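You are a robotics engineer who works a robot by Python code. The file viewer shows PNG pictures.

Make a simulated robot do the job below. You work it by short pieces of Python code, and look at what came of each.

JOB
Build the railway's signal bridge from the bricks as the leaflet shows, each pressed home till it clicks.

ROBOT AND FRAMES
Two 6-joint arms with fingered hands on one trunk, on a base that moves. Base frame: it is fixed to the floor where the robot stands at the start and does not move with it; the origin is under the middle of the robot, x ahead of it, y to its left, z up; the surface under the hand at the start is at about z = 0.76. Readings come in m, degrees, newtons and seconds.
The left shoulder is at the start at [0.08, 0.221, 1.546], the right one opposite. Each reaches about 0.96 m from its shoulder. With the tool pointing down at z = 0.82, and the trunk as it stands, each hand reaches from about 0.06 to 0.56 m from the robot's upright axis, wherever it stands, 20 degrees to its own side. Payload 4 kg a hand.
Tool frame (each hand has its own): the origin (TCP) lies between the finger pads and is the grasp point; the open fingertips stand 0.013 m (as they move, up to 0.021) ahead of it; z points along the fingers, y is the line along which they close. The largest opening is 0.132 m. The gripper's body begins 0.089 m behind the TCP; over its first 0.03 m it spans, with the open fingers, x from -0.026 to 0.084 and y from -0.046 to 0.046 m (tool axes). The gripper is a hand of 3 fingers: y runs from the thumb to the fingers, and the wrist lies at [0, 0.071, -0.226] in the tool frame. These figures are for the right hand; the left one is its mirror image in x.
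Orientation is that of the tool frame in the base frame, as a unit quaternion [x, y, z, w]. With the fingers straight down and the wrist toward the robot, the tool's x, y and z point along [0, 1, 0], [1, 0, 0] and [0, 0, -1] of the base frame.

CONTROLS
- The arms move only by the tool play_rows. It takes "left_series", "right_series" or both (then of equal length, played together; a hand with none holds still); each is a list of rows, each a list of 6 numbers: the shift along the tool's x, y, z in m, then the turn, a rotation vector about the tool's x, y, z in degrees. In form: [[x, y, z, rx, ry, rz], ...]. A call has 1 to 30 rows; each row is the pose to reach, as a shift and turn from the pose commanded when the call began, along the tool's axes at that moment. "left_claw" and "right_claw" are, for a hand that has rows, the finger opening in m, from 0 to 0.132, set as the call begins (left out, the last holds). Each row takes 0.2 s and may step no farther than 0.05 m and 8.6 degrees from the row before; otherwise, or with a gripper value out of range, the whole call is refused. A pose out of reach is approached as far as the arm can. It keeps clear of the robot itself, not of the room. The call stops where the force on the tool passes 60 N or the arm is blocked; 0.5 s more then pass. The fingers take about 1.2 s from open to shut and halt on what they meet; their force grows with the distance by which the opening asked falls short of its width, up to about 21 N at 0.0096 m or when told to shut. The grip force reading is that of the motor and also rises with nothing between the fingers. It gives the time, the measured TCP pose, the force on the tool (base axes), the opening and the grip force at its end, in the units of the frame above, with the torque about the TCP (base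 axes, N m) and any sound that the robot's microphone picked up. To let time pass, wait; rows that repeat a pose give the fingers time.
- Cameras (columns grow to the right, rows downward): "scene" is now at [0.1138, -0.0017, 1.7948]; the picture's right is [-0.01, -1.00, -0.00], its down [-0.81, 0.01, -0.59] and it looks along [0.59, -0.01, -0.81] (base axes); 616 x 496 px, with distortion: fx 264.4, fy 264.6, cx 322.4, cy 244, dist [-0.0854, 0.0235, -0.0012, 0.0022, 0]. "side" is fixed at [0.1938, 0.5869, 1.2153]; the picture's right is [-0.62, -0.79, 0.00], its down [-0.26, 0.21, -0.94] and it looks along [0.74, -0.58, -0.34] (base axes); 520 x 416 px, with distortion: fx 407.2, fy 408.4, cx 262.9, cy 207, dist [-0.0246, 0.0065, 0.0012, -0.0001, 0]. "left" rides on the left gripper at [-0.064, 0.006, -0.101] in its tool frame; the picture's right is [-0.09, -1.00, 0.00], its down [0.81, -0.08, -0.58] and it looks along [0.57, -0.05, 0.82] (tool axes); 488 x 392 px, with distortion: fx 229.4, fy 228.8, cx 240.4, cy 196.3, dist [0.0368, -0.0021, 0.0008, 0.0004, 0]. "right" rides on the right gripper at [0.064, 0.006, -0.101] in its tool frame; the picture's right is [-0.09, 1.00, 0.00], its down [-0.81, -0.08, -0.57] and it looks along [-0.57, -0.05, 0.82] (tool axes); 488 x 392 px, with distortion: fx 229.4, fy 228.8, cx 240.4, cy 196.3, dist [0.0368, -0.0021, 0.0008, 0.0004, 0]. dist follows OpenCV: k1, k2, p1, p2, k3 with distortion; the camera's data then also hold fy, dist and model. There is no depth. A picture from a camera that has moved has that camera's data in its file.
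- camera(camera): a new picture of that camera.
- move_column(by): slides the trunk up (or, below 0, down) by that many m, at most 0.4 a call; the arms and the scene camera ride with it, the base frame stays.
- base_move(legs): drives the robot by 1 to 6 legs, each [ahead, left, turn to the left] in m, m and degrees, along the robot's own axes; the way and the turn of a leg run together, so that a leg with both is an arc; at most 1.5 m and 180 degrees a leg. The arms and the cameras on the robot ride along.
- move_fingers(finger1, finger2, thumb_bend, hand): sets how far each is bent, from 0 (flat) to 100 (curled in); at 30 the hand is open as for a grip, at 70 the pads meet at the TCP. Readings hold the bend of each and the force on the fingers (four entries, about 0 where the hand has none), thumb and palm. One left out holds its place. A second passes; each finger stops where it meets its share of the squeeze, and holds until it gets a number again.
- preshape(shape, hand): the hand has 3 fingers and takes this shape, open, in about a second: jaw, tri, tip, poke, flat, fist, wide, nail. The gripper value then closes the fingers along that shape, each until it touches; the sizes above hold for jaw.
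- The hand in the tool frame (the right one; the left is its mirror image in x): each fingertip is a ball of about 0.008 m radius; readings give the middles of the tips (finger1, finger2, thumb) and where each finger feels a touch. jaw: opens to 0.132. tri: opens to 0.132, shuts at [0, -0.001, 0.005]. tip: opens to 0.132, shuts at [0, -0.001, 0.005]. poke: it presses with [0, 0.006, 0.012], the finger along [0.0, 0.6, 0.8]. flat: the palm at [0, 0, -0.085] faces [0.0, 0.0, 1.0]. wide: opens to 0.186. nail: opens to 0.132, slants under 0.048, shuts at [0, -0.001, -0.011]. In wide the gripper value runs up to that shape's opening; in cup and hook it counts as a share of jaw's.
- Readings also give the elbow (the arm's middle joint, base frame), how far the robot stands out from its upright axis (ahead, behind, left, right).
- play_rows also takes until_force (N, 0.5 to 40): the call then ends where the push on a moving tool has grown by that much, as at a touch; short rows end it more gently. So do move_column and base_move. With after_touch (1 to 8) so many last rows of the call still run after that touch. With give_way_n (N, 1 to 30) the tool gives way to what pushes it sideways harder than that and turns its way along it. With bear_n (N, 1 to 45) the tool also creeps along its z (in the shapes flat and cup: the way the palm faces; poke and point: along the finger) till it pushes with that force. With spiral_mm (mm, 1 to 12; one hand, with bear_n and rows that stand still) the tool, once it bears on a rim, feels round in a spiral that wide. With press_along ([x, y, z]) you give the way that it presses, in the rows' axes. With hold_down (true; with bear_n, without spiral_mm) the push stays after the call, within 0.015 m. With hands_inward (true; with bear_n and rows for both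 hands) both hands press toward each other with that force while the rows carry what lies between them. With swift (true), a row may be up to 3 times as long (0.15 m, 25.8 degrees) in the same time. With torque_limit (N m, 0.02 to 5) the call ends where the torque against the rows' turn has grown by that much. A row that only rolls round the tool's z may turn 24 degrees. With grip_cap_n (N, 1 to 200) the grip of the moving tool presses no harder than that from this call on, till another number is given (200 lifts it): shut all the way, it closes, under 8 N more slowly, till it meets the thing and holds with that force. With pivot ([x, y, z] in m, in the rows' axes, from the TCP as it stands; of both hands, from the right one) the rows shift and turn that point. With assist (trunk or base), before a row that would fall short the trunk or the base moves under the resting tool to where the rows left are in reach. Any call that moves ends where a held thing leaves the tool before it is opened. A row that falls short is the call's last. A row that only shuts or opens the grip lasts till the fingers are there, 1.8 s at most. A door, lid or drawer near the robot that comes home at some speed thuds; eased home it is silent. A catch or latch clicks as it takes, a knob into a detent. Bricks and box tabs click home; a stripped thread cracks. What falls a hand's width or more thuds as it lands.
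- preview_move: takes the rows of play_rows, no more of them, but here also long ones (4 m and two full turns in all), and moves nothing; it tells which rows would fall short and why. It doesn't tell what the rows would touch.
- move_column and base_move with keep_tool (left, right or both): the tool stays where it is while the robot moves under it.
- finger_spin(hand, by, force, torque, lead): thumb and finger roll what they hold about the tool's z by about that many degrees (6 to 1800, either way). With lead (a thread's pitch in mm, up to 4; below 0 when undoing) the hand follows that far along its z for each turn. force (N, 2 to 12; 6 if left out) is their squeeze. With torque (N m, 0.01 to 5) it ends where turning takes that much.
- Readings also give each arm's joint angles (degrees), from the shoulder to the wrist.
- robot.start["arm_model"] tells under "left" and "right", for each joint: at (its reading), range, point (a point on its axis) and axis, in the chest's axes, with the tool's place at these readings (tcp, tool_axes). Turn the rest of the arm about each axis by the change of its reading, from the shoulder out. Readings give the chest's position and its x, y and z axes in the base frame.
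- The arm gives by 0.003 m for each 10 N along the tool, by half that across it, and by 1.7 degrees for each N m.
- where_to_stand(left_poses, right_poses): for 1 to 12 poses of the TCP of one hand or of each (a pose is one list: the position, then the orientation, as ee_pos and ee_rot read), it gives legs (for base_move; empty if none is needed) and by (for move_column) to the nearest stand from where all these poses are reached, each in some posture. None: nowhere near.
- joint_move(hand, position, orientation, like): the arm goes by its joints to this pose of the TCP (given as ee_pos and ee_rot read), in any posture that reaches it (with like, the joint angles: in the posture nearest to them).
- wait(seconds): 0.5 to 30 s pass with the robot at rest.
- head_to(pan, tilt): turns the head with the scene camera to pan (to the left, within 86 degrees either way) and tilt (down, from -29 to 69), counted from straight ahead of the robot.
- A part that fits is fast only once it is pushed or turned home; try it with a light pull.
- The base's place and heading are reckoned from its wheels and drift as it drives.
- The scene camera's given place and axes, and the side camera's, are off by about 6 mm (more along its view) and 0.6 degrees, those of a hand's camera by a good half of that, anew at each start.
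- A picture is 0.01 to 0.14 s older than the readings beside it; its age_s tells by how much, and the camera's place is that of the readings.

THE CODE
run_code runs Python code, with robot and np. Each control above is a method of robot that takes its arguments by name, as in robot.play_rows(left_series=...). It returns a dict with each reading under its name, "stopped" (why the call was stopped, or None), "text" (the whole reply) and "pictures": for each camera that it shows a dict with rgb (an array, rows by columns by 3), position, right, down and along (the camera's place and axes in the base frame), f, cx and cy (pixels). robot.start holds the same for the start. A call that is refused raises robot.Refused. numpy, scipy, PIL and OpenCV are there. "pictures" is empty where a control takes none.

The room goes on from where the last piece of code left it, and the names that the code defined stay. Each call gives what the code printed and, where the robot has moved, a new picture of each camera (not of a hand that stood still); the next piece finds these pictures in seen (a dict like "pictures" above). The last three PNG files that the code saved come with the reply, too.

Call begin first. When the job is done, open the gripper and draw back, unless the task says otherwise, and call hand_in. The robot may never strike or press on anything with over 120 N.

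Request:
begin()

```text
The code runs in /workdir/runs/start0.
time_s: 0.0
left_ee_pos: [0.6532, 0.2004, 0.9845]
left_ee_rot: [0.707, 0.707, -0.001, 0.0]
left_ft_force: [0.6, 0.0, 0.2]
left_wrist_torque: [-0.01, 0.01, 0.01]
left_finger_gap: 0.1319
left_gripper_force: 0.0
left_shape: jaw
left_bend: [30.0, 30.0, 30.0]
left_finger forces: [0.0, 0.0, 0.0, 0.1, 0.1, 0.0]
left_fingertips: [[-0.012, 0.0738, 0.0044], [0.0127, 0.0732, 0.0048], [-0.0008, -0.075, 0.0035]]
left_joint angles: [-1.7, 54.0, 0.0, 17.8, 1.2, -111.7, 1.8]
left_elbow: [0.4061, 0.213, 1.3542]
right_ee_pos: [0.6179, -0.3246, 0.9591]
right_ee_rot: [0.707, 0.707, -0.001, -0.001]
right_ft_force: [0.1, -0.1, 0.4]
right_wrist_torque: [-0.03, -0.04, -0.01]
right_finger_gap: 0.1317
right_gripper_force: 0.1
right_shape: jaw
right_bend: [30.0, 30.0, 30.0]
right_finger forces: [0.0, 0.0, 0.0, 0.1, 0.0, 0.1]
right_fingertips: [[0.0121, 0.0738, 0.0059], [-0.0121, 0.0744, 0.0048], [0.0004, -0.0745, 0.0035]]
right_joint angles: [9.7, 44.1, 0.0, 32.7, -6.9, -116.1, -10.5]
right_elbow: [0.3637, -0.269, 1.3054]
trunk travel left (down, up): [-0.798, 0.042]
robot x, y, heading: [0.0016, -0.0003, 0.2]
stands out: [0.779, 0.29, 0.294, 0.369]
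chest position: [0.0063, -0.0013, 1.5456]
chest axes: [[1.0, 0.0, -0.0039], [0.0, 1.0, 0.0003], [0.0039, -0.0003, 1.0]]
head pan, tilt: [-0.8, 53.8]
at 0 s; pictures: scene, right, left, side
```

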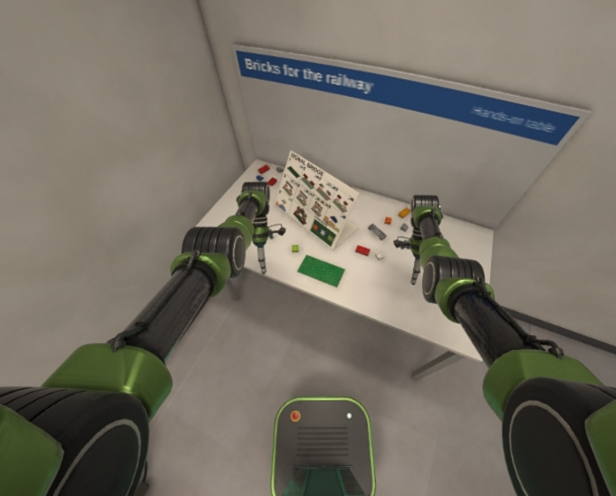

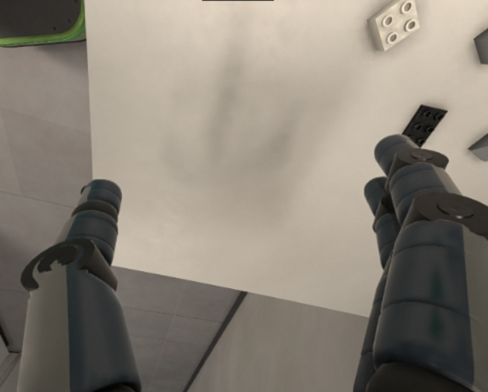

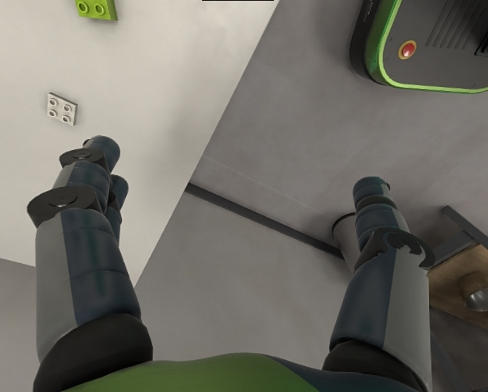

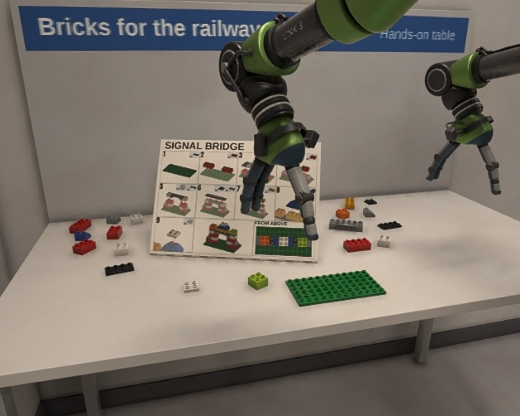

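```python
import cv2, os, json
from PIL import Image
print(robot.start.keys())
for k,v in robot.start['pictures'].items():
    print(k, {a:(b if a!='rgb' else b.shape) for a,b in v.items()})
print(robot.start['arm_model'])
def save(img,name,scale=1,box=None):
    if box is not None:
        img=img[box[1]:box[3],box[0]:box[2]]
    if scale!=1:
        img=cv2.resize(img,None,fx=scale,fy=scale,interpolation=cv2.INTER_CUBIC)
    Image.fromarray(img).save(name)
P=robot.start['pictures']
save(P['side']['rgb'],'a.png',3,(40,120,440,330))
save(P['scene']['rgb'],'b.png',4,(210,130,480,330))
print(os.getcwd())
```

```text
dict_keys(['stopped', 'text', 'time_s', 'left_ee_pos', 'left_ee_rot', 'left_ft_force', 'left_wrist_torque', 'left_finger_gap', 'left_gripper_force', 'left_shape', 'left_bend', 'left_finger forces', 'left_fingertips', 'left_joint angles', 'left_elbow', 'right_ee_pos', 'right_ee_rot', 'right_ft_force', 'right_wrist_torque', 'right_finger_gap', 'right_gripper_force', 'right_shape', 'right_bend', 'right_finger forces', 'right_fingertips', 'right_joint angles', 'right_elbow', 'trunk travel left (down, up)', 'robot x, y, heading', 'stands out', 'chest position', 'chest axes', 'head pan, tilt', 'pictures', 'arm_model'])
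scene {'position': array([ 1.1380e-01, -1.7000e-03,  1.7948e+00]), 'right': array([-1.440e-02, -9.999e-01, -3.000e-04]), 'down': array([-0.8094,  0.0118, -0.5871]), 'along': array([ 0.5871, -0.0082, -0.8095]), 'f': 264.4, 'cx': 322.4, 'cy': 244.0, 'fy': 264.6, 'dist': array([-0.0854,  0.0235, -0.0012,  0.0022,  0.    ]), 'model': 'radial', 'age_s': 0.023, 'rgb': (496, 616, 3)}
right {'position': array([ 0.6224, -0.2586,  1.0594]), 'right': array([ 0.9957, -0.0933,  0.    ]), 'down': array([-0.0763, -0.8148,  0.5747]), 'along': array([-0.0536, -0.5721, -0.8184]), 'f': 229.4, 'cx': 240.4, 'cy': 196.3, 'fy': 228.8, 'dist': array([ 0.0368, -0.0021,  0.0008,  0.0004,  0.    ]), 'model': 'radial', 'age_s': 0.05, 'rgb': (392, 488, 3)}
left {'position': array([0.6592, 0.1375, 1.0873]), 'right': array([-0.9957, -0.0931,  0.0011]), 'down': array([-0.0754,  0.8139,  0.5761]), 'along': array([-0.0545,  0.5735, -0.8174]), 'f': 229.4, 'cx': 240.4, 'cy': 196.3, 'fy': 228.8, 'dist': array([ 0.0368, -0.0021,  0.0008,  0.0004,  0.    ]), 'model': 'radial', 'age_s': 0.042, 'rgb': (392, 488, 3)}
side {'position': array([0.1938, 0.5869, 1.2153]), 'right': array([-0.618 , -0.7862,  0.    ]), 'down': array([-0.2644,  0.2079, -0.9417]), 'along': array([ 0.7404, -0.582 , -0.3364]), 'f': 407.2, 'cx': 262.9, 'cy': 207.0, 'fy': 408.4, 'dist': array([-0.0246,  0.0065,  0.0012, -0.0001,  0.    ]), 'model': 'radial', 'age_s': 0.047, 'rgb': (416, 520, 3)}
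{'left': {'at': [-1.73, 53.99, 0.0, 17.85, 1.2, -111.7, 1.77], 'range': [[-107.0, 107.0], [-66.0, 124.0], [0.0, 0.0], [2.0, 147.0], [-164.0, 164.0], [-115.0, 115.0], [-172.0, 172.0]], 'point': [[0.0735, 0.2214, 0.104], [0.074, 0.2214, 0.0004], [0.1652, 0.2186, -0.0654], [0.4002, 0.2114, -0.1881], [0.4926, 0.2086, -0.2579], [0.7138, 0.2019, -0.3295], [0.6691, 0.2019, -0.3834]], 'axis': [[-0.0039, 0.0003, 1.0], [-0.0303, -0.9995, 0.0002], [0.0, 0.0, 0.0], [-0.0303, -0.9995, 0.0002], [-0.951, 0.0289, 0.3079], [-0.0238, -0.9995, 0.0201], [0.6381, 0.0003, 0.7699]], 'slides': [False, False, False, False, False, False, False], 'tcp': [0.6444, 0.2018, -0.5556], 'tool_axes': [[0.0, 1.0, -0.0004], [1.0, 0.0, 0.0061], [0.0061, -0.0004, -1.0]]}, 'right': {'at': [9.66, 44.12, 0.0, 32.68, -6.87, -116.09, -10.47], 'range': [[-107.0, 107.0], [-66.0, 124.0], [0.0, 0.0], [2.0, 147.0], [-164.0, 164.0], [-115.0, 115.0], [-172.0, 172.0]], 'point': [[0.0735, -0.2203, 0.1041], [0.074, -0.2203, 0.0005], [0.1515, -0.2335, -0.0799], [0.3591, -0.2687, -0.2411], [0.4559, -0.2852, -0.3027], [0.6793, -0.3232, -0.3549], [0.6346, -0.3232, -0.4088]], 'axis': [[0.0039, -0.0003, -1.0], [-0.1678, -0.9858, -0.0003], [0.0, 0.0, 0.0], [-0.1678, -0.9858, -0.0003], [0.9607, -0.1634, -0.2246], [-0.1401, -0.9833, 0.1163], [-0.6378, -0.0002, -0.7702]], 'slides': [False, False, False, False, False, False, False], 'tcp': [0.61, -0.3233, -0.581], 'tool_axes': [[0.0001, 1.0, -0.0004], [1.0, -0.0001, 0.0064], [0.0064, -0.0004, -1.0]]}}
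/workdir/runs/start0
at 0 s; pictures: a.png, b.png
```

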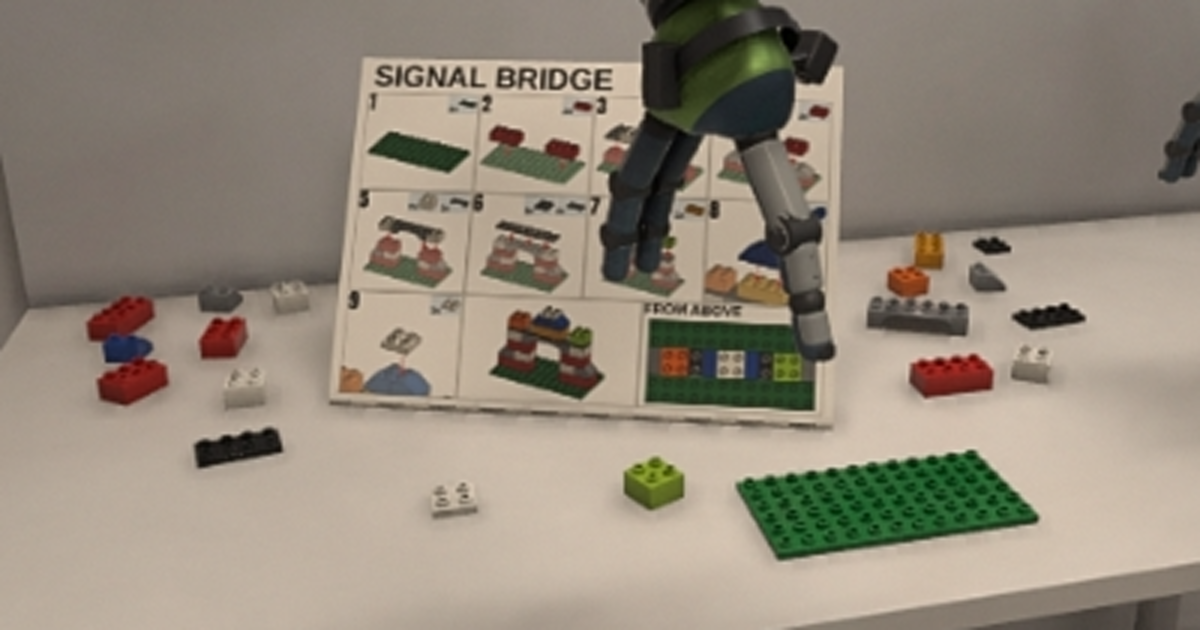

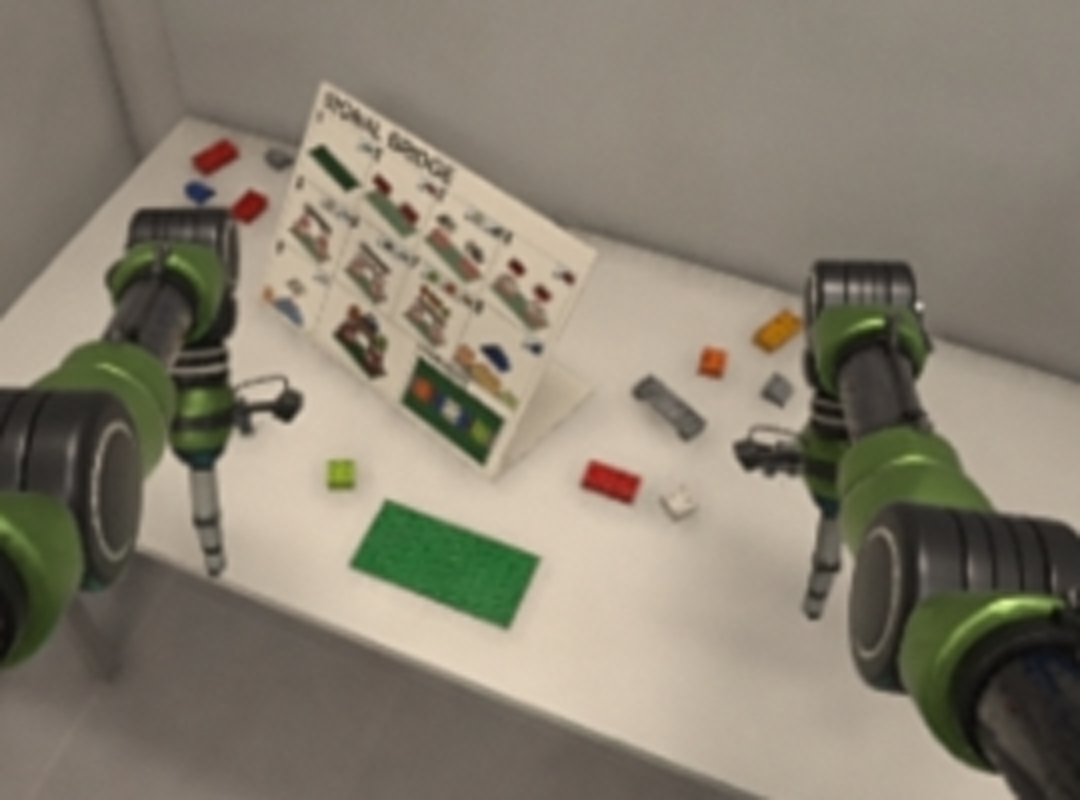

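```python
from scipy.spatial.transform import Rotation as Rot
np.set_printoptions(precision=4,suppress=True,linewidth=160)
def Kof(c): return np.array([[c['f'],0,c['cx']],[0,c['fy'],c['cy']],[0,0,1.]])
def Rof(c): return np.array([c['right'],c['down'],c['along']])
def ray(c,u,v):
    p=cv2.undistortPointsIter(np.array([[[u,v]]],float),Kof(c),np.array(c['dist'],float),None,None,(3,50,1e-9))[0,0]
    d=Rof(c).T@np.array([p[0],p[1],1.])
    return d/np.linalg.norm(d)
def onz(c,u,v,z=0.76):
    d=ray(c,u,v);o=np.array(c['position'])
    return o+d*(z-o[2])/d[2]
def proj(c,X):
    X=np.atleast_2d(np.array(X,float))
    Y=(X-np.array(c['position']))@Rof(c).T
    x=Y[:,0]/Y[:,2];y=Y[:,1]/Y[:,2];k1,k2,p1,p2,k3=c['dist']
    r2=x*x+y*y;g=1+k1*r2+k2*r2*r2+k3*r2**3
    xd=x*g+2*p1*x*y+p2*(r2+2*x*x);yd=y*g+p1*(r2+2*y*y)+2*p2*x*y
    return np.stack([c['f']*xd+c['cx'],c['fy']*yd+c['cy']],1)
def tri(obs):
    A=np.zeros((3,3));b=np.zeros(3)
    for c,u,v in obs:
        d=ray(c,u,v);M=np.eye(3)-np.outer(d,d);A+=M;b+=M@np.array(c['position'])
    X=np.linalg.solve(A,b)
    return X,[np.round(proj(c,X)[0]-[u,v],1) for c,u,v in obs]
S=P['scene'];D=P['side']
def sb(u,v): return (S,210+(u+.5)/4-.5,130+(v+.5)/4-.5)
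def da(u,v): return (D,40+(u+.5)/3-.5,120+(v+.5)/3-.5)
for n,a,b in [('plate FL',(352,565),(778,555)),('plate BL',(388,500),(739,485)),('plate BR',(540,558),(975,455)),('plate FR',(510,628),(1038,517)),
  ('leaf TL',(325,82),(363,58)),('leaf TR',(598,250),(843,67)),('leaf BR',(497,478),(833,425)),('lime',(341,471),(654,472)),('red',(611,478),(951,366)),('orange',(712,360),(908,274)),('redfar',(215,155),(120,310))]:
    print(n,*tri([sb(*a),da(*b)]))
for n,a in dict(tBL=(188,117),tFL=(135,550),tF=(760,795),tB=(1078,385),tL=(0,315),leafback=(598,390)).items():
    print(n,onz(*sb(*a)))
```

```text
plate FL [0.7074 0.0986 0.7609] [array([0.6, 1.6]), array([-3. , -2.5])]
plate BL [0.793  0.0592 0.7618] [array([0.7, 1.7]), array([-3. , -2.5])]
plate BR [ 0.7121 -0.1125  0.7627] [array([0.6, 1.6]), array([-2.8, -2.1])]
plate FR [ 0.6257 -0.0742  0.7633] [array([0.5, 1.6]), array([-2.9, -2.2])]
leaf TL [1.232  0.1313 1.0244] [array([1.2, 1.5]), array([-2.6, -2.2])]
leaf TR [ 0.9277 -0.1708  1.0253] [array([1. , 1.9]), array([-2.6, -2.2])]
leaf BR [ 0.8242 -0.0697  0.758 ] [array([0.7, 1.8]), array([-3. , -2.4])]
lime [0.8244 0.114  0.7777] [array([0.8, 1.6]), array([-3. , -2.5])]
red [ 0.8102 -0.201   0.7776] [array([0.6, 1.5]), array([-2.4, -1.8])]
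orange [ 0.9909 -0.3497  0.7769] [array([0.7, 1.5]), array([-2.1, -1.6])]
redfar [1.4138 0.3308 0.7741] [array([1.3, 1.5]), array([-3.3, -2.4])]
tBL [1.5451 0.4013 0.76  ]
tFL [0.7385 0.3526 0.76  ]
tF [ 0.4456 -0.3127  0.76  ]
tB [ 0.9685 -0.8318  0.76  ]
tL [1.1134 0.6017 0.76  ]
leafback [ 0.9672 -0.2     0.76  ]
at 0 s; pictures: none, as the robot has not moved
```

```python
import time
ST={'r':robot.start}
def upd(r):
    ST['r']=r
    return r
def pose(h):
    r=ST['r']; return np.array(r[h+'_ee_pos']),Rot.from_quat(r[h+'_ee_rot']).as_matrix()
def Rdown(yaw):
    # tool down, tool y (thumb->fingers) at heading yaw (deg)
    a=np.radians(yaw);y=np.array([np.cos(a),np.sin(a),0]);z=np.array([0,0,-1.]);x=np.cross(y,z)
    return np.stack([x,y,z],1)
def rows_to(h,p,R=None,step=0.04,astep=7.5,n=None):
    p0,R0=pose(h)
    if R is None:R=R0
    d=R0.T@(np.array(p)-p0);rv=Rot.from_matrix(R0.T@R).as_rotvec(degrees=True)
    if n is None:n=int(max(1,np.ceil(np.linalg.norm(d)/step),np.ceil(np.linalg.norm(rv)/astep)))
    return [list(np.r_[d,rv]*(i+1)/n) for i in range(n)]
def brief(r,h):
    return f"{h} t={r['time_s']} pos={r[h+'_ee_pos']} F={r[h+'_ft_force']} gap={r[h+'_finger_gap']} gf={r[h+'_gripper_force']} stopped={r['stopped']}"
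def play(h,rows,claw=None,**k):
    a={h+'_series':[list(map(float,x)) for x in rows]}
    if claw is not None:a[h+'_claw']=float(claw)
    a.update(k)
    return upd(robot.play_rows(**a))
def move(h,p,R=None,claw=None,step=0.04,astep=7.5,quiet=False,**k):
    if R is None:R=pose(h)[1]
    while True:
        rows=rows_to(h,p,R,step,astep)
        r=play(h,rows[:30],claw,**k)
        if len(rows)<=30 or r['stopped']:break
    p1,R1=pose(h)
    e=np.linalg.norm(p1-p);ea=np.degrees(Rot.from_matrix(R1.T@R).magnitude())
    if not quiet or r['stopped'] or e>0.003:print(brief(r,h),'err %.4f %.1f'%(e,ea))
    return r
def cam(n):
    r=robot.camera(camera=n)
    return r['pictures'][n]
ims=[]
for pan,tilt in [(55,45),(-60,45),(0,69)]:
    upd(robot.head_to(pan=pan,tilt=tilt));c=cam('scene');ims.append(c)
for i,c in enumerate(ims):save(c['rgb'],f'h{i}.png',1.5)
r=upd(robot.head_to(pan=-10,tilt=54))
print(r['text'])
```

```text
time_s: 6.9
left_ee_pos: [0.6533, 0.2005, 0.9845]
left_ee_rot: [0.707, 0.707, -0.001, -0.001]
left_ft_force: [-0.9, -0.9, -0.6]
left_wrist_torque: [0.03, -0.03, 0.02]
left_finger_gap: 0.1319
left_gripper_force: 0.1
left_shape: jaw
left_bend: [30.0, 30.0, 30.0]
left_finger forces: [0.1, 0.1, 0.0, 0.0, 0.1, 0.1]
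left_fingertips: [[-0.012, 0.0738, 0.0044], [0.0127, 0.0732, 0.0048], [-0.0008, -0.075, 0.0035]]
left_joint angles: [-1.7, 54.3, 0.0, 17.4, 1.2, -111.6, 1.8]
left_elbow: [0.4092, 0.2087, 1.357]
right_ee_pos: [0.6179, -0.3247, 0.959]
right_ee_rot: [0.707, 0.707, -0.002, -0.002]
right_ft_force: [0.3, -0.4, 0.6]
right_wrist_torque: [-0.01, -0.01, 0.02]
right_finger_gap: 0.1317
right_gripper_force: 0.0
right_shape: jaw
right_bend: [30.0, 30.0, 30.0]
right_finger forces: [0.0, 0.1, 0.1, 0.0, 0.0, 0.0]
right_fingertips: [[0.0121, 0.0738, 0.0059], [-0.0121, 0.0744, 0.0048], [0.0004, -0.0745, 0.0035]]
right_joint angles: [9.7, 44.2, 0.0, 32.7, -6.9, -116.3, -10.5]
right_elbow: [0.3637, -0.2688, 1.3017]
trunk travel left (down, up): [-0.798, 0.042]
robot x, y, heading: [0.0016, -0.0003, 0.2]
stands out: [0.779, 0.29, 0.294, 0.369]
chest position: [0.0057, -0.0002, 1.5449]
chest axes: [[1.0, 0.0, -0.0039], [0.0, 1.0, 0.0003], [0.0039, -0.0003, 1.0]]
head pan, tilt: [-9.9, 54.0]
at 7 s; pictures: scene, side, h0.png, h1.png, h2.png
```

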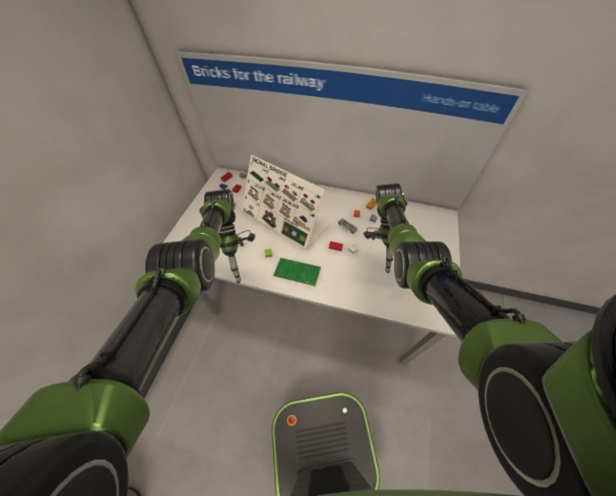

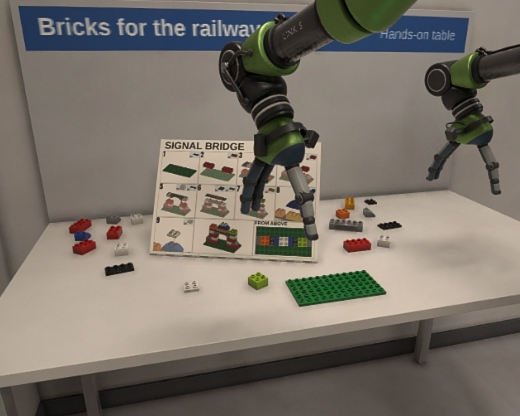

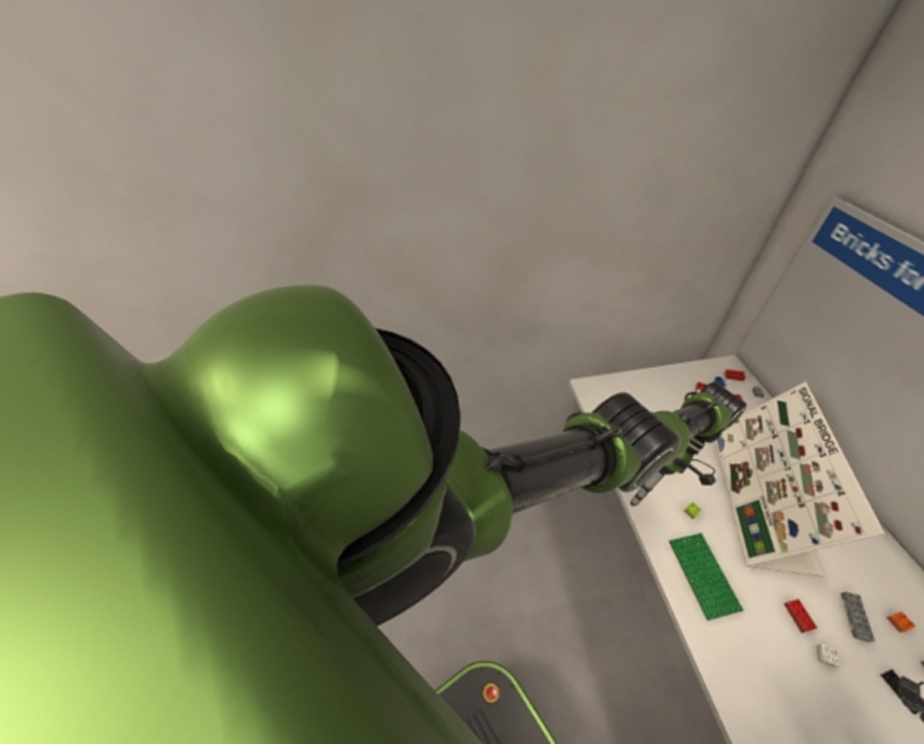

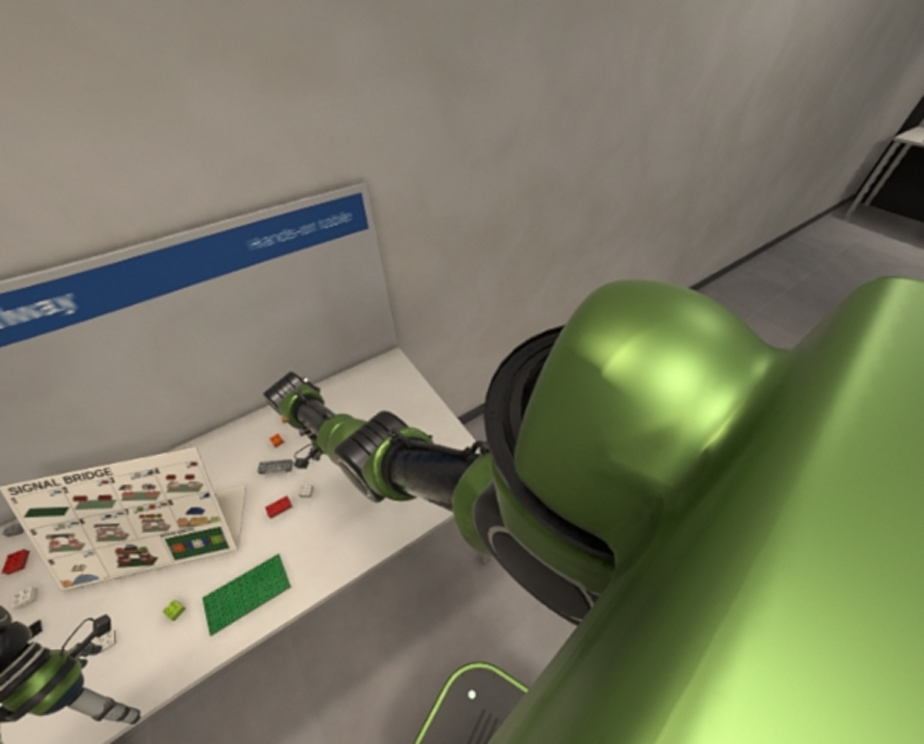

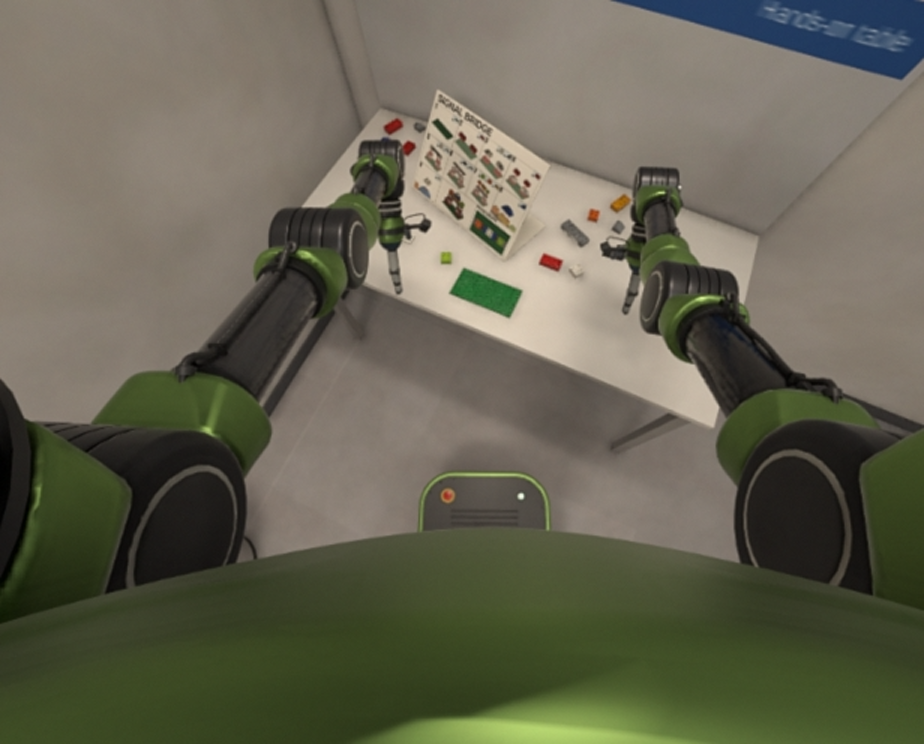

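```python
th=np.radians(-23.8);U=np.array([np.cos(th),np.sin(th),0]);V=np.array([-np.sin(th),np.cos(th),0])
def uv(X):return np.array([X@U,X@V,X[2]])
def xy(u,v,z=0):return U*u+V*v+np.array([0,0,z])
c=ims[2]
for n,(a,b,z) in dict(sk1=(335,318,0),sk2=(268,414,0),legL=(358,338,0),legR=(614,447,0),FR=(714,424,.76),BR=(758,237,.76),BL=(380,109,.76),basefront=(485,473,0.25),basefl=(419,510,.25),basefr=(550,510,.25),bin=(255,550,.3)).items():
    X=onz(c,a/1.5,b/1.5,z);print(n,X,uv(X))
c=ims[0]
for n,(a,b,z) in dict(FL=(570,380,.76),BL=(737,355,.76),F=(724,742,.76)).items():
    X=onz(c,a/1.5,b/1.5,z);print(n,X,uv(X))
for n,(a,b) in dict(red1=(120,310),blue=(125,342),red2=(133,372),greyL=(218,292),whiteL1=(290,290),red3=(225,328),whiteL2=(244,378),blackL=(238,440),wplate=(454,490),lime=(654,472),yellow=(929,242),orange=(908,274),arch=(917,305),red4=(951,366),whiteR=(1033,356),greyR=(985,272),black22=(992,242),blackR=(1048,313)).items():
    X=onz(*da(a,b),0.785);print(n,X,uv(X))
for X in [(1.232,0.131,1.024),(0.928,-0.171,1.025),(0.824,-0.070,0.758),(0.967,-0.2,.76)]:print(uv(np.array(X)))
```

```text
sk1 [1.0411 0.7614 0.    ] [0.6454 1.1168 0.    ]
sk2 [0.5355 1.0182 0.    ] [0.079  1.1477 0.    ]
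legL [0.9281 0.6276 0.    ] [0.5959 0.9488 0.    ]
legR [ 0.3895 -0.5855  0.    ] [ 0.5926 -0.3785  0.    ]
FR [ 0.3211 -0.6134  0.76  ] [ 0.5413 -0.4317  0.76  ]
BR [ 0.9408 -0.9003  0.76  ] [ 1.2241 -0.4441  0.76  ]
BL [1.5458 0.4022 0.76  ] [1.2521 0.9918 0.76  ]
basefront [ 0.2522 -0.0049  0.25  ] [0.2328 0.0973 0.25  ]
basefl [0.1172 0.2374 0.25  ] [0.0115 0.2645 0.25  ]
basefr [ 0.1184 -0.2426  0.25  ] [ 0.2062 -0.1742  0.25  ]
bin [-0.0324  0.8074  0.3   ] [-0.3555  0.7257  0.3   ]
FL [0.8974 0.686  0.76  ] [0.5442 0.9898 0.76  ]
BL [1.5316 0.3972 0.76  ] [1.2411 0.9815 0.76  ]
F [ 0.4636 -0.2142  0.76  ] [ 0.5106 -0.0089  0.76  ]
red1 [1.3576 0.335  0.785 ] [1.1069 0.8544 0.785 ]
blue [1.275 0.353 0.785] [1.0242 0.8375 0.785 ]
red2 [1.2048 0.3658 0.785 ] [0.9547 0.8209 0.785 ]
greyL [1.3471 0.2453 0.785 ] [1.1335 0.768  0.785 ]
whiteL1 [1.3083 0.1873 0.785 ] [1.1215 0.6993 0.785 ]
red3 [1.2517 0.2715 0.785 ] [1.0357 0.7536 0.785 ]
whiteL2 [1.1352 0.2962 0.785 ] [0.9192 0.7291 0.785 ]
blackL [1.0308 0.3387 0.785 ] [0.8065 0.7259 0.785 ]
wplate [0.8668 0.2469 0.785 ] [0.6934 0.5757 0.785 ]
lime [0.8015 0.1234 0.785 ] [0.6835 0.4363 0.785 ]
yellow [ 1.0162 -0.4219  0.785 ] [1.1   0.024 0.785]
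orange [ 0.9622 -0.3264  0.785 ] [1.0121 0.0897 0.785 ]
arch [ 0.8995 -0.2681  0.785 ] [0.9312 0.1177 0.785 ]
red4 [ 0.7885 -0.1837  0.785 ] [0.7956 0.1501 0.785 ]
whiteR [ 0.758  -0.2558  0.785 ] [0.7968 0.0719 0.785 ]
greyR [ 0.9174 -0.3932  0.785 ] [0.998  0.0104 0.785 ]
black22 [ 0.9734 -0.4767  0.785 ] [ 1.0829 -0.0433  0.785 ]
blackR [ 0.8097 -0.3496  0.785 ] [0.8819 0.0069 0.785 ]
[1.0744 0.617  1.024 ]
[0.9181 0.218  1.025 ]
[0.7822 0.2685 0.758 ]
[0.9655 0.2072 0.76  ]
at 7 s; pictures: none, as the robot has not moved
```

```python
L=P['left']
X,e=tri([(L,333,228),(ims[2],256/1.5,552/1.5)]);print(X,uv(X),e)
for z in (0,0.3,0.7):
    print(z,uv(onz(L,352,265,z)),uv(onz(L,335,222,z)),uv(onz(L,440,207,z)),uv(onz(L,190,186,z)))
print('column',onz(S,320,466,0.25),onz(S,320,466,0.35))
upd(robot.head_to(pan=85,tilt=69));c=cam('scene');save(c['rgb'],'h0.png',1.5)
r=upd(robot.head_to(pan=-10,tilt=54))
# turn the left hand so that its camera looks back at the robot
p,R=pose('left')
rows=rows_to('left',p+[-0.08,0,0.05],Rdown(80))
print(robot.preview_move(left_series=[list(map(float,x)) for x in rows])['text'])
```

```text
[-0.0389  1.025   0.0005] [-0.4492  0.9221  0.0005] [array([ 5.8, -7.8]), array([-8.1, -4.9])]
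0 [-0.83    1.2003  0.    ] [-0.4391  0.9449  0.    ] [-0.8821  0.5598  0.    ] [0.4551 1.1361 0.    ]
0.3 [-0.4499  0.9772  0.3   ] [-0.1669  0.7923  0.3   ] [-0.4876  0.5134  0.3   ] [0.4806 0.9308 0.3   ]
0.7 [0.0569 0.6798 0.7   ] [0.1962 0.5888 0.7   ] [0.0384 0.4516 0.7   ] [0.5147 0.6569 0.7   ]
column [-0.0395  0.0142  0.25  ] [-0.0296  0.0132  0.35  ]
left hand would fall short: row 1, 2, 3, 4, 5, 6, 7, 8, 9, 10, 11 (row 1: joint 5 at its end (1 is at the shoulder); short by 0.005 m and 3.0 degrees; another posture of the arm reaches the last pose; with assist the robot looks for a place from which the rows are in reach)
left fingertips at the last pose, as now bent (base frame): [[0.593, 0.272, 1.032], [0.569, 0.277, 1.032], [0.555, 0.128, 1.033]]
at 11 s; pictures: scene, side, h0.png
```

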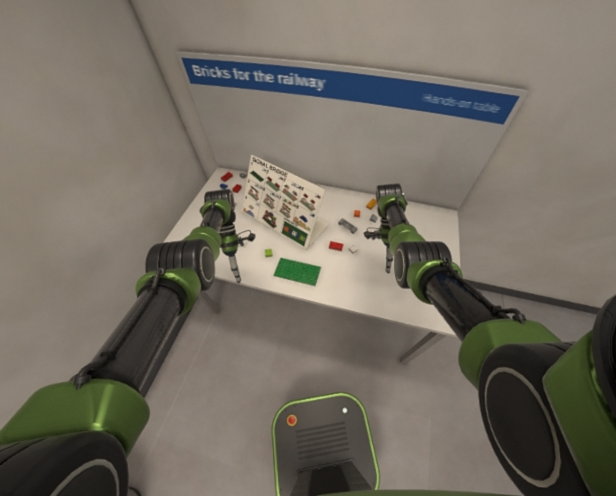

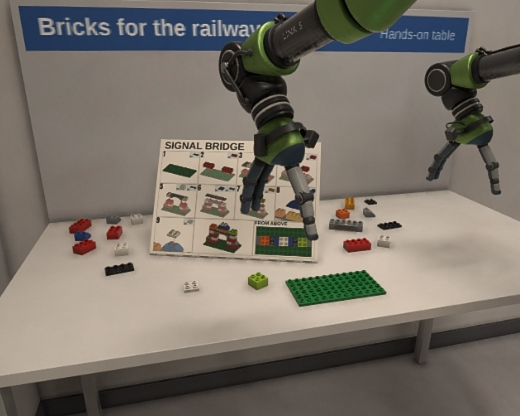

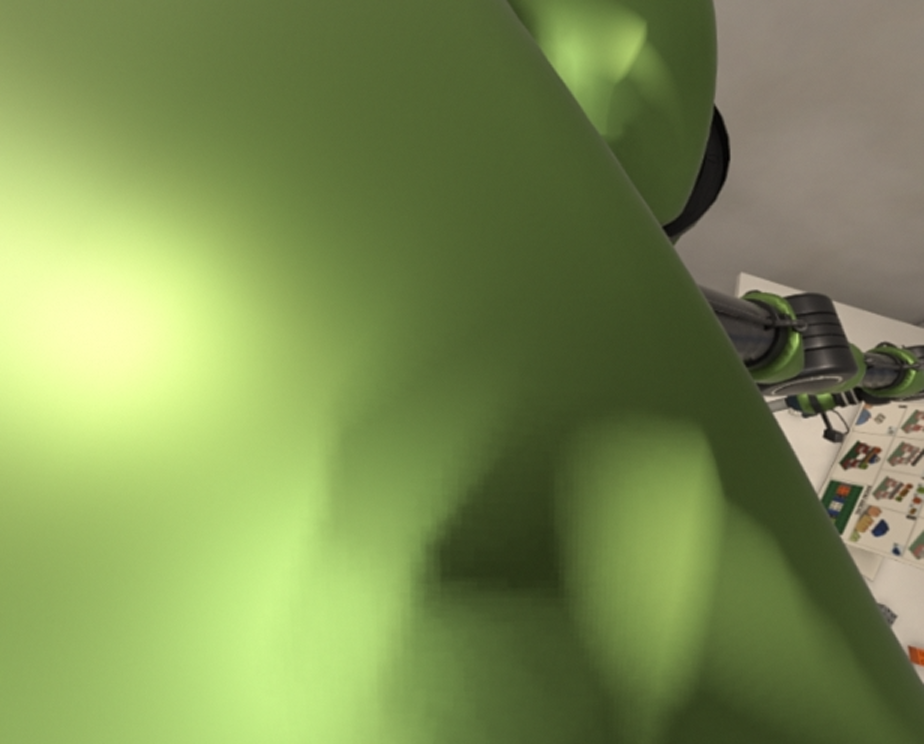

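```python
from scipy.optimize import least_squares
AM=robot.start['arm_model']
def chain(h,q):
    m=AM[h];R=np.eye(3);t=np.zeros(3);pts=[];axs=[]
    for i in range(7):
        a=np.array(m['axis'][i]);p=np.array(m['point'][i])
        pts.append(R@p+t);axs.append(R@a)
        if i==2:continue
        Ri=Rot.from_rotvec(a/np.linalg.norm(a)*np.radians(q[i]-m['at'][i])).as_matrix()
        t=R@(p-Ri@p)+t;R=R@Ri
    return R@np.array(m['tcp'])+t,R@np.array(m['tool_axes']).T,np.array(pts),np.array(axs)
JI=[0,1,3,4,5,6]
def ik(h,p,R,q0,it=60):
    m=AM[h];lo=np.array(m['range'])[:,0];hi=np.array(m['range'])[:,1];q=np.array(q0,float)
    for k in range(it):
        t,Rr,pts,axs=chain(h,q)
        e=np.r_[p-t,0.3*Rot.from_matrix(R@Rr.T).as_rotvec()]
        if np.linalg.norm(e)<2e-4:break
        J=np.array([np.r_[np.cross(axs[i],t-pts[i]),0.3*axs[i]] for i in JI]).T
        dq=np.degrees(J.T@np.linalg.solve(J@J.T+1e-4*np.eye(6),e));s=np.abs(dq).max()
        if s>20:dq*=20/s
        q[JI]+=dq;q=np.clip(q,lo,hi)
    mar=np.minimum(q-lo,hi-q)[JI]
    return q,np.linalg.norm(e),mar.min()
def chest_now():
    r=ST['r'];return np.array(r['chest position']),np.array(r['chest axes']).T
def chest_at(u,v,hd,z):
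    Rz=Rot.from_euler('z',hd,degrees=True).as_matrix();return xy(u,v,z)+Rz@[0.005,0,0],Rz
def ikw(h,p,R,ch=None,q0=None):
    cp,cR=ch or chest_now()
    if q0 is None:q0=ST['r'][h+'_joint angles']
    return ik(h,cR.T@(p-cp),cR.T@R,q0)
for h in ('left','right'):
    cp,cR=chest_now();t,Rr,pts,axs=chain(h,ST['r'][h+'_joint angles']);print(cR@t+cp,pose(h)[0],cR@pts[3]+cp,ST['r'][h+'_elbow'])
HD=-23.8
def yawscan(h,p,ch,yaws=range(-180,181,15)):
    out={}
    q0=ikw(h,p,Rdown(HD),ch,AM[h]['at'])[0]
    for sg in (1,-1):
        q=q0
        for y in range(0,181,15):
            q,e,m=ikw(h,p,Rdown(HD+sg*y),ch,q);out[sg*y]=(e<1e-3,m)
    return ' '.join((f'{y}:{int(out[y][1])}') for y in sorted(out) if out[y][0])
for z in (1.35,1.25,1.15):
  for u in (0.2,0.35):
    ch=chest_at(u,0.38,HD,z);print('stand',u,z)
    for h,n,pp in [('left','plate',(0.65,0.28,0.78)),('left','platehi',(0.65,0.28,0.95)),('left','red1',(1.11,0.85,.775)),('left','white',(0.92,0.73,.775)),('right','plate',(0.65,0.28,0.78)),('right','platehi',(0.65,0.28,0.95)),('right','yellow',(1.1,0.02,.775)),('right','red4',(0.8,0.15,.775))]:
        print('  ',h,n,yawscan(h,xy(*pp),ch))
```

```text
[0.6479 0.2021 0.9875] [0.6534 0.2005 0.9845] [0.4063 0.2114 1.3571] [0.4087, 0.2076, 1.3569]
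[ 0.6139 -0.3239  0.9624] [ 0.618  -0.3247  0.959 ] [ 0.3643 -0.2691  1.3027] [0.3637, -0.2688, 1.3017]
stand 0.2 1.35
   left plate -180:41 -165:34 -150:25 -135:17 -120:8 -105:1 30:4 45:12 60:21 75:29 90:38 105:33 120:16
   left platehi -180:18 -165:12 -150:5 60:1 75:8 90:15 105:21 120:9
   left red1 
   left white -150:20 -135:40 -120:36 -105:22 135:30 150:40 165:31 180:9
   right plate -150:8 -135:26 -120:39 -105:30 -90:21 -75:11 -60:2 105:8 120:17 135:26 150:35 165:33 180:15
   right platehi -150:2 -135:15 -120:13 -105:7 135:4 150:11 165:17 180:8
   right yellow 
   right red4 -165:13 -150:31 -135:42 -120:34 -105:25 -90:17 -75:9 -60:2 60:3 75:10 90:18 105:26 120:35 135:43 150:28 165:10
stand 0.35 1.35
   left plate -180:31 -165:21 -150:12 -135:3 30:7 45:16 60:25 75:35 90:34 105:17
   left platehi -180:7 -165:0 60:3 75:10 90:16 105:9
   left red1 
   left white -150:12 -135:30 -120:42 -105:33 -90:24 -75:16 -60:8 -45:1 75:1 90:8 105:16 120:25 135:33 150:42 165:29 180:11
   right plate -135:18 -120:21 -105:22 -90:24 -75:16 -60:6 120:7 135:17 150:24 165:22 180:21
   right platehi -90:1
   right yellow -180:12 -165:25 135:0 180:12
   right red4 -165:14 -150:32 -135:37 -120:27 -105:18 -90:9 -75:0 75:2 90:10 105:20 120:29 135:37 150:29 165:10
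stand 0.2 1.25
   left plate -180:28 -165:21 -150:13 -135:5 45:0 60:9 75:17 90:24 105:26 120:12
   left platehi -180:5 -165:0 90:3 105:7 120:5
   left red1 
   left white -150:14 -135:31 -120:39 -105:32 -90:26 -75:20 90:19 105:23 120:29 135:36 150:39 165:23 180:5
   right plate -150:4 -135:20 -120:24 -105:16 -90:8 120:4 135:13 150:21 165:24 180:11
   right platehi -135:1 165:0 180:2
   right yellow 
   right red4 -165:9 -150:24 -135:28 -120:21 -105:13 -90:5 90:6 105:14 120:22 135:29 150:22 165:7
stand 0.35 1.25
   left plate -180:17 -165:9 -150:0 45:4 60:12 75:20 90:24 105:12
   left platehi 105:2
   left red1 -150:6 -135:27 -120:22 165:26 180:20
   left white -150:8 -135:23 -120:28 -105:20 -90:12 -75:4 105:4 120:13 135:21 150:28 165:23 180:7
   right plate -135:5 -120:6 -105:7 -90:9 -75:2 135:4 150:9 165:7 180:5
   right platehi 
   right yellow 90:2 180:7
   right red4 -165:10 -150:22 -135:22 -120:14 -105:5 105:7 120:16 135:23 150:21 165:6
stand 0.2 1.15
   left plate -180:14 -165:9 -150:2 75:5 90:11 105:17 120:8
   left platehi 
   left red1 
   left white -150:10 -135:25 -120:27 -105:21 -90:14 -75:7 -60:2 90:4 105:11 120:17 135:24 150:30 165:18 180:3
   right plate -150:1 -135:13 -120:8 -105:2 135:0 150:6 165:11 180:6
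   right platehi 
   right yellow 
   right red4 -165:6 -150:19 -135:15 -120:9 -105:2 105:3 120:10 135:16 150:17 165:4
stand 0.35 1.15
   left plate -180:3 75:6 90:11 105:7
   left platehi 
   left red1 -150:3 -135:20 -120:37 -105:35 -90:17 135:26 150:39 165:31 180:15
   left white -150:5 -135:18 -120:15 -105:8 -90:1 120:2 135:9 150:15 165:17 180:4
   right plate 
   right platehi 
   right yellow -90:2 180:4
   right red4 -165:5 -150:12 -135:7 -120:0 120:2 135:8 150:11 165:3
at 11 s; pictures: none, as the robot has not moved
```

```python
from scipy.spatial import ConvexHull
LF=dict(TL=np.array([1.232,0.131,1.024]),TR=np.array([0.928,-0.171,1.025]),BR=np.array([0.824,-0.070,0.758]))
def sethull():
    global HULL
    LF['BL']=LF['BR']+LF['TL']-LF['TR']
    bk=np.array([0.143,-0.135,0])
    HULL=ConvexHull(np.array(list(LF.values())+[LF['BR']+bk,LF['BL']+bk])).equations
sethull()
def body(h,q,ch=None,gap=0.132):
    cp,cR=ch or chest_now();t,R,pts,axs=chain(h,q)
    t=cR@t+cp;R=cR@R;pts=pts@cR.T+cp
    out=[]
    for a,b,r in [(pts[1],pts[3],0.07),(pts[3],pts[5],0.055)]:
        for s in np.linspace(0,1,7):out.append(np.r_[a+(b-a)*s,r])
    out.append(np.r_[pts[5],0.065]);out.append(np.r_[pts[6],0.05])
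    sx=1 if h=='right' else -1
    for p,r in [((0,0,-0.125),0.047),((sx*0.068,0.006,-0.108),0.028),((0,gap/2+0.012,-0.04),0.025),((0,-gap/2-0.012,-0.04),0.018),((0,0.04,-0.08),0.028),((0,-0.04,-0.08),0.02)]:
        out.append(np.r_[t+R@p,r])
    for p in [(0.012,gap/2+0.008,0.005),(-0.012,gap/2+0.008,0.005),(0,-gap/2-0.008,0.005)]:out.append(np.r_[t+R@p,0.009])
    return np.array(out)
def clear(h,q,ch=None,gap=0.132):
    B=body(h,q,ch,gap);X=B[:,:3];r=B[:,3]
    dl=((X@HULL[:,:3].T+HULL[:,3]).max(1)-r).min()
    return dict(leaf=dl,back=(1.235-X@U-r).min(),wall=(1.10-X@V-r).min(),table=(X[:,2]-0.76-r).min())
def fmt(d):return ' '.join(f'{k}={v:.3f}' for k,v in d.items())
def simpath(h,poses,ch=None,q0=None,gap=0.132,p0=None):
    # straight segments through poses; returns ok, min joint margin, min clearances, last q, min |wrist pitch|
    q=np.array(q0 if q0 is not None else ST['r'][h+'_joint angles'],float)
    pa,Ra=p0 or pose(h);mm=999;cl=None;ok=True;w=999
    for pb,Rb in poses:
        rv=Rot.from_matrix(Ra.T@Rb).as_rotvec();n=int(max(1,np.ceil(np.linalg.norm(pb-pa)/0.03),np.ceil(np.linalg.norm(rv)/0.13)))
        for i in range(1,n+1):
            q,e,m=ikw(h,pa+(pb-pa)*i/n,Ra@Rot.from_rotvec(rv*i/n).as_matrix(),ch,q)
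            ok&=e<1.5e-3;mm=min(mm,m);w=min(w,abs(q[5]));c=clear(h,q,ch,gap);cl=c if cl is None else {k:min(c[k],cl[k]) for k in c}
        pa,Ra=pb,Rb
    return ok,mm,cl,q,w
for h,sg in (('left',-1),('right',1)):
    p,R=pose(h)
    for dz in (0,-0.05):
        ok,mm,cl,q,w=simpath(h,[(p+[0,0,dz],Rdown(sg*60)),(p+[0,0,0.0],Rdown(sg*130))]);print(h,ok,mm,fmt(cl),q,w)
```

```text
left False 0.0 leaf=0.305 back=0.516 wall=0.449 table=0.210 [ -7.7029  35.5962   0.      56.8976 -34.8183 -71.8985 172.    ] 67.96187025692792
left False 3.0943330979140597 leaf=0.285 back=0.593 wall=0.557 table=0.162 [  -8.0634   24.3983    0.       70.4119  -34.5655  -74.0656 -118.4237] 74.0656090470478
right True 2.232869035456119 leaf=0.187 back=0.412 wall=1.012 table=0.185 [   5.8016   17.9251    0.       75.8575  -29.4095  -65.8495 -130.3197] 65.84945306115037
right True 4.643842518492235 leaf=0.188 back=0.412 wall=1.012 table=0.135 [   5.8015   17.9251    0.       75.8577  -29.4095  -65.8496 -130.3199] 65.84962080091015
at 11 s; pictures: none, as the robot has not moved
```

```python
def go(h,poses,claw=None,force=False,minclear=0.015,gap=None,**k):
    g=gap if gap is not None else (claw if claw is not None else ST['r'][h+'_finger_gap'])
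    ok,mm,cl,q,w=simpath(h,poses,gap=g)
    bad=(not ok) or min(cl['leaf'],cl['back'],cl['wall'])<minclear
    if bad:
        print('PATH CHECK',h,ok,round(mm,1),fmt(cl),q,w)
        if not force:raise RuntimeError('path refused')
    for p,R in poses:
        r=move(h,p,R,claw,quiet=True,**k)
        if r['stopped']:raise RuntimeError('stopped '+str(r['stopped']))
    return r
for h,sg in (('left',-1),('right',1)):
    p,R=pose(h)
    p1=np.array([p[0]-0.02,p[1],0.93]);p2=np.array([0.58,0.30*-sg,0.95])
    ps=[(p1,Rdown(sg*30)),(p1,Rdown(sg*70)),(p2,Rdown(sg*120))]
    ok,mm,cl,q,w=simpath(h,ps);print(h,ok,mm,fmt(cl),q,w)
    if ok:
        r=go(h,ps);print(brief(r,h),r[h+'_joint angles'],q)
```

```text
left False 0.0 leaf=0.292 back=0.537 wall=0.453 table=0.156 [  2.6573  22.2698   0.      72.646  -34.2734 -73.7022 172.    ] 69.4892402898974
right True 2.482571193530248 leaf=0.202 back=0.415 wall=1.019 table=0.156 [   2.2545   12.9988    0.       81.2386  -34.5485  -73.421  -118.3544] 73.42103533128976
right t=13.8 pos=[0.5954, -0.3236, 0.9324] F=[-1.0, -0.2, 0.6] gap=0.1317 gf=0.1 stopped=None err 0.0037 0.3
right t=18.1 pos=[0.5806, -0.2997, 0.9504] F=[-0.1, -0.2, -0.7] gap=0.1317 gf=0.1 stopped=None [2.2, 12.5, 0.0, 82.3, -34.4, -73.8, -118.7] [   2.2545   12.9988    0.       81.2386  -34.5485  -73.421  -118.3544]
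at 18 s; pictures: scene, right, side
```

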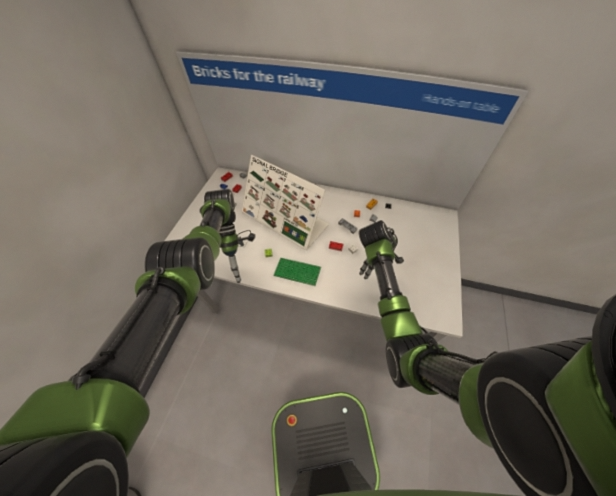

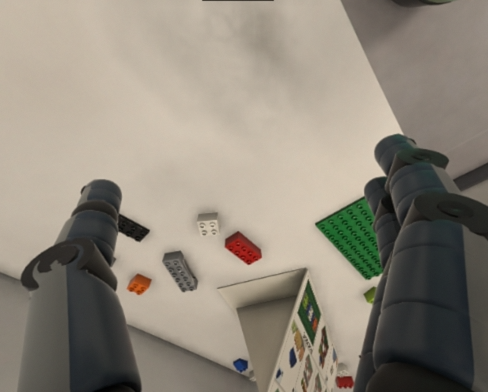

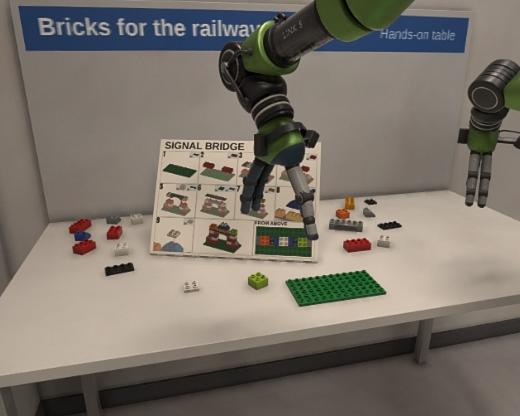

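```python
def ik(h,p,R,q0,it=80):
    m=AM[h];lo=np.array(m['range'])[:,0].copy();hi=np.array(m['range'])[:,1];lo[3]=14;q=np.array(q0,float)
    last=9
    for k in range(it):
        t,Rr,pts,axs=chain(h,q)
        e=np.r_[p-t,0.3*Rot.from_matrix(R@Rr.T).as_rotvec()];ne=np.linalg.norm(e)
        if ne<2e-4 or (k>8 and abs(last-ne)<2e-6):break
        last=ne
        J=np.array([np.r_[np.cross(axs[i],t-pts[i]),0.3*axs[i]] for i in JI]).T
        dq=np.degrees(J.T@np.linalg.solve(J@J.T+(1e-4+0.03*ne)*np.eye(6),e));s=np.abs(dq).max()
        if s>10:dq*=10/s
        q[JI]+=dq;q=np.clip(q,lo,hi)
    mar=np.minimum(q-lo,hi-q)[JI]
    return q,ne,mar.min()
h='left';sg=-1
p,R=pose(h)
p1=np.array([p[0]-0.04,p[1],0.93]);p2=np.array([0.58,0.30,0.95])
ps=[(p1,Rdown(sg*30)),(p1,Rdown(sg*70)),(p2,Rdown(sg*120))]
ok,mm,cl,q,w=simpath(h,ps);print(h,ok,mm,fmt(cl),q,w)
print(robot.preview_move(left_series=[list(map(float,x)) for x in rows_to(h,*ps[0])])['text'])
```

```text
left False 0.0 leaf=0.304 back=0.592 wall=0.496 table=0.156 [   2.1592   13.0524    0.       81.3454  -34.5722  -73.6245 -118.389 ] 73.6245488941506
every row is in reach
left fingertips at the last pose, as now bent (base frame): [[0.666, 0.154, 0.928], [0.678, 0.175, 0.928], [0.543, 0.239, 0.928]]
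at 18 s; pictures: scene, side
```

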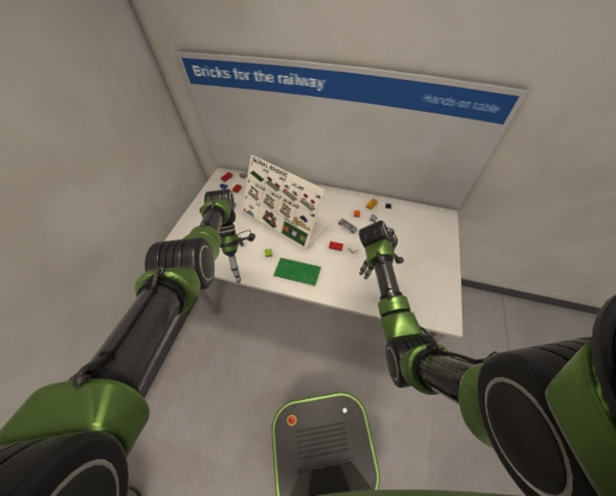

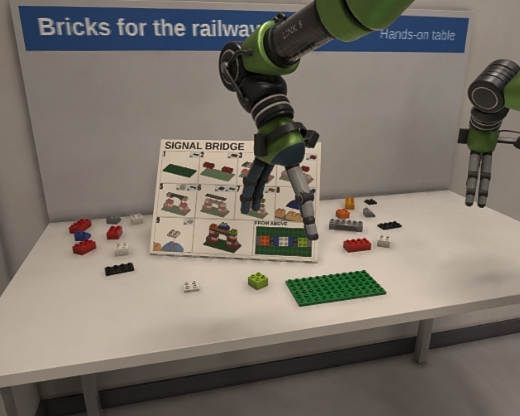

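```python
r=go(h,ps,force=True);print(brief(r,h),r[h+'_joint angles'])
def base_to(u,v,hd=HD,**k):
    x,y,a=ST['r']['robot x, y, heading'];T=xy(u,v);d=T[:2]-[x,y];a_=np.radians(a)
    loc=np.array([[np.cos(a_),np.sin(a_)],[-np.sin(a_),np.cos(a_)]])@d
    legs=[]
    if abs(hd-a)>0.7:
        legs.append([0,0,float(hd-a)]);b=np.radians(hd)
        loc=np.array([[np.cos(b),np.sin(b)],[-np.sin(b),np.cos(b)]])@d
    legs.append([float(loc[0]),float(loc[1]),0])
    r=upd(robot.base_move(legs=legs,**k));x,y,a=r['robot x, y, heading'];print('base',uv(np.array([x,y,0])),a,r['stopped'],r['stands out'])
    return r
r=base_to(0.12,0.40)
print(uv(pose('left')[0]),uv(pose('right')[0]))
```

```text
PATH CHECK left False 0.0 leaf=0.304 back=0.592 wall=0.496 table=0.156 [   2.1592   13.0524    0.       81.3454  -34.5722  -73.6245 -118.389 ] 73.6245488941506
left t=20.3 pos=[0.6081, 0.2038, 0.9337] F=[0.2, -0.2, 0.7] gap=0.1319 gf=0.2 stopped=None err 0.0067 0.4
left t=24.0 pos=[0.5799, 0.3015, 0.9485] F=[0.2, -0.1, -0.2] gap=0.1319 gf=0.0 stopped=None [2.2, 12.2, 0.0, 82.3, -34.8, -72.9, -118.1]
base [0.1189 0.4023 0.    ] -24.3 None [0.632, 0.29, 0.378, 0.381]
[0.7032 0.6941 0.9508] [0.6947 0.0937 0.9503]
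at 28 s; pictures: scene, right, left, side
```

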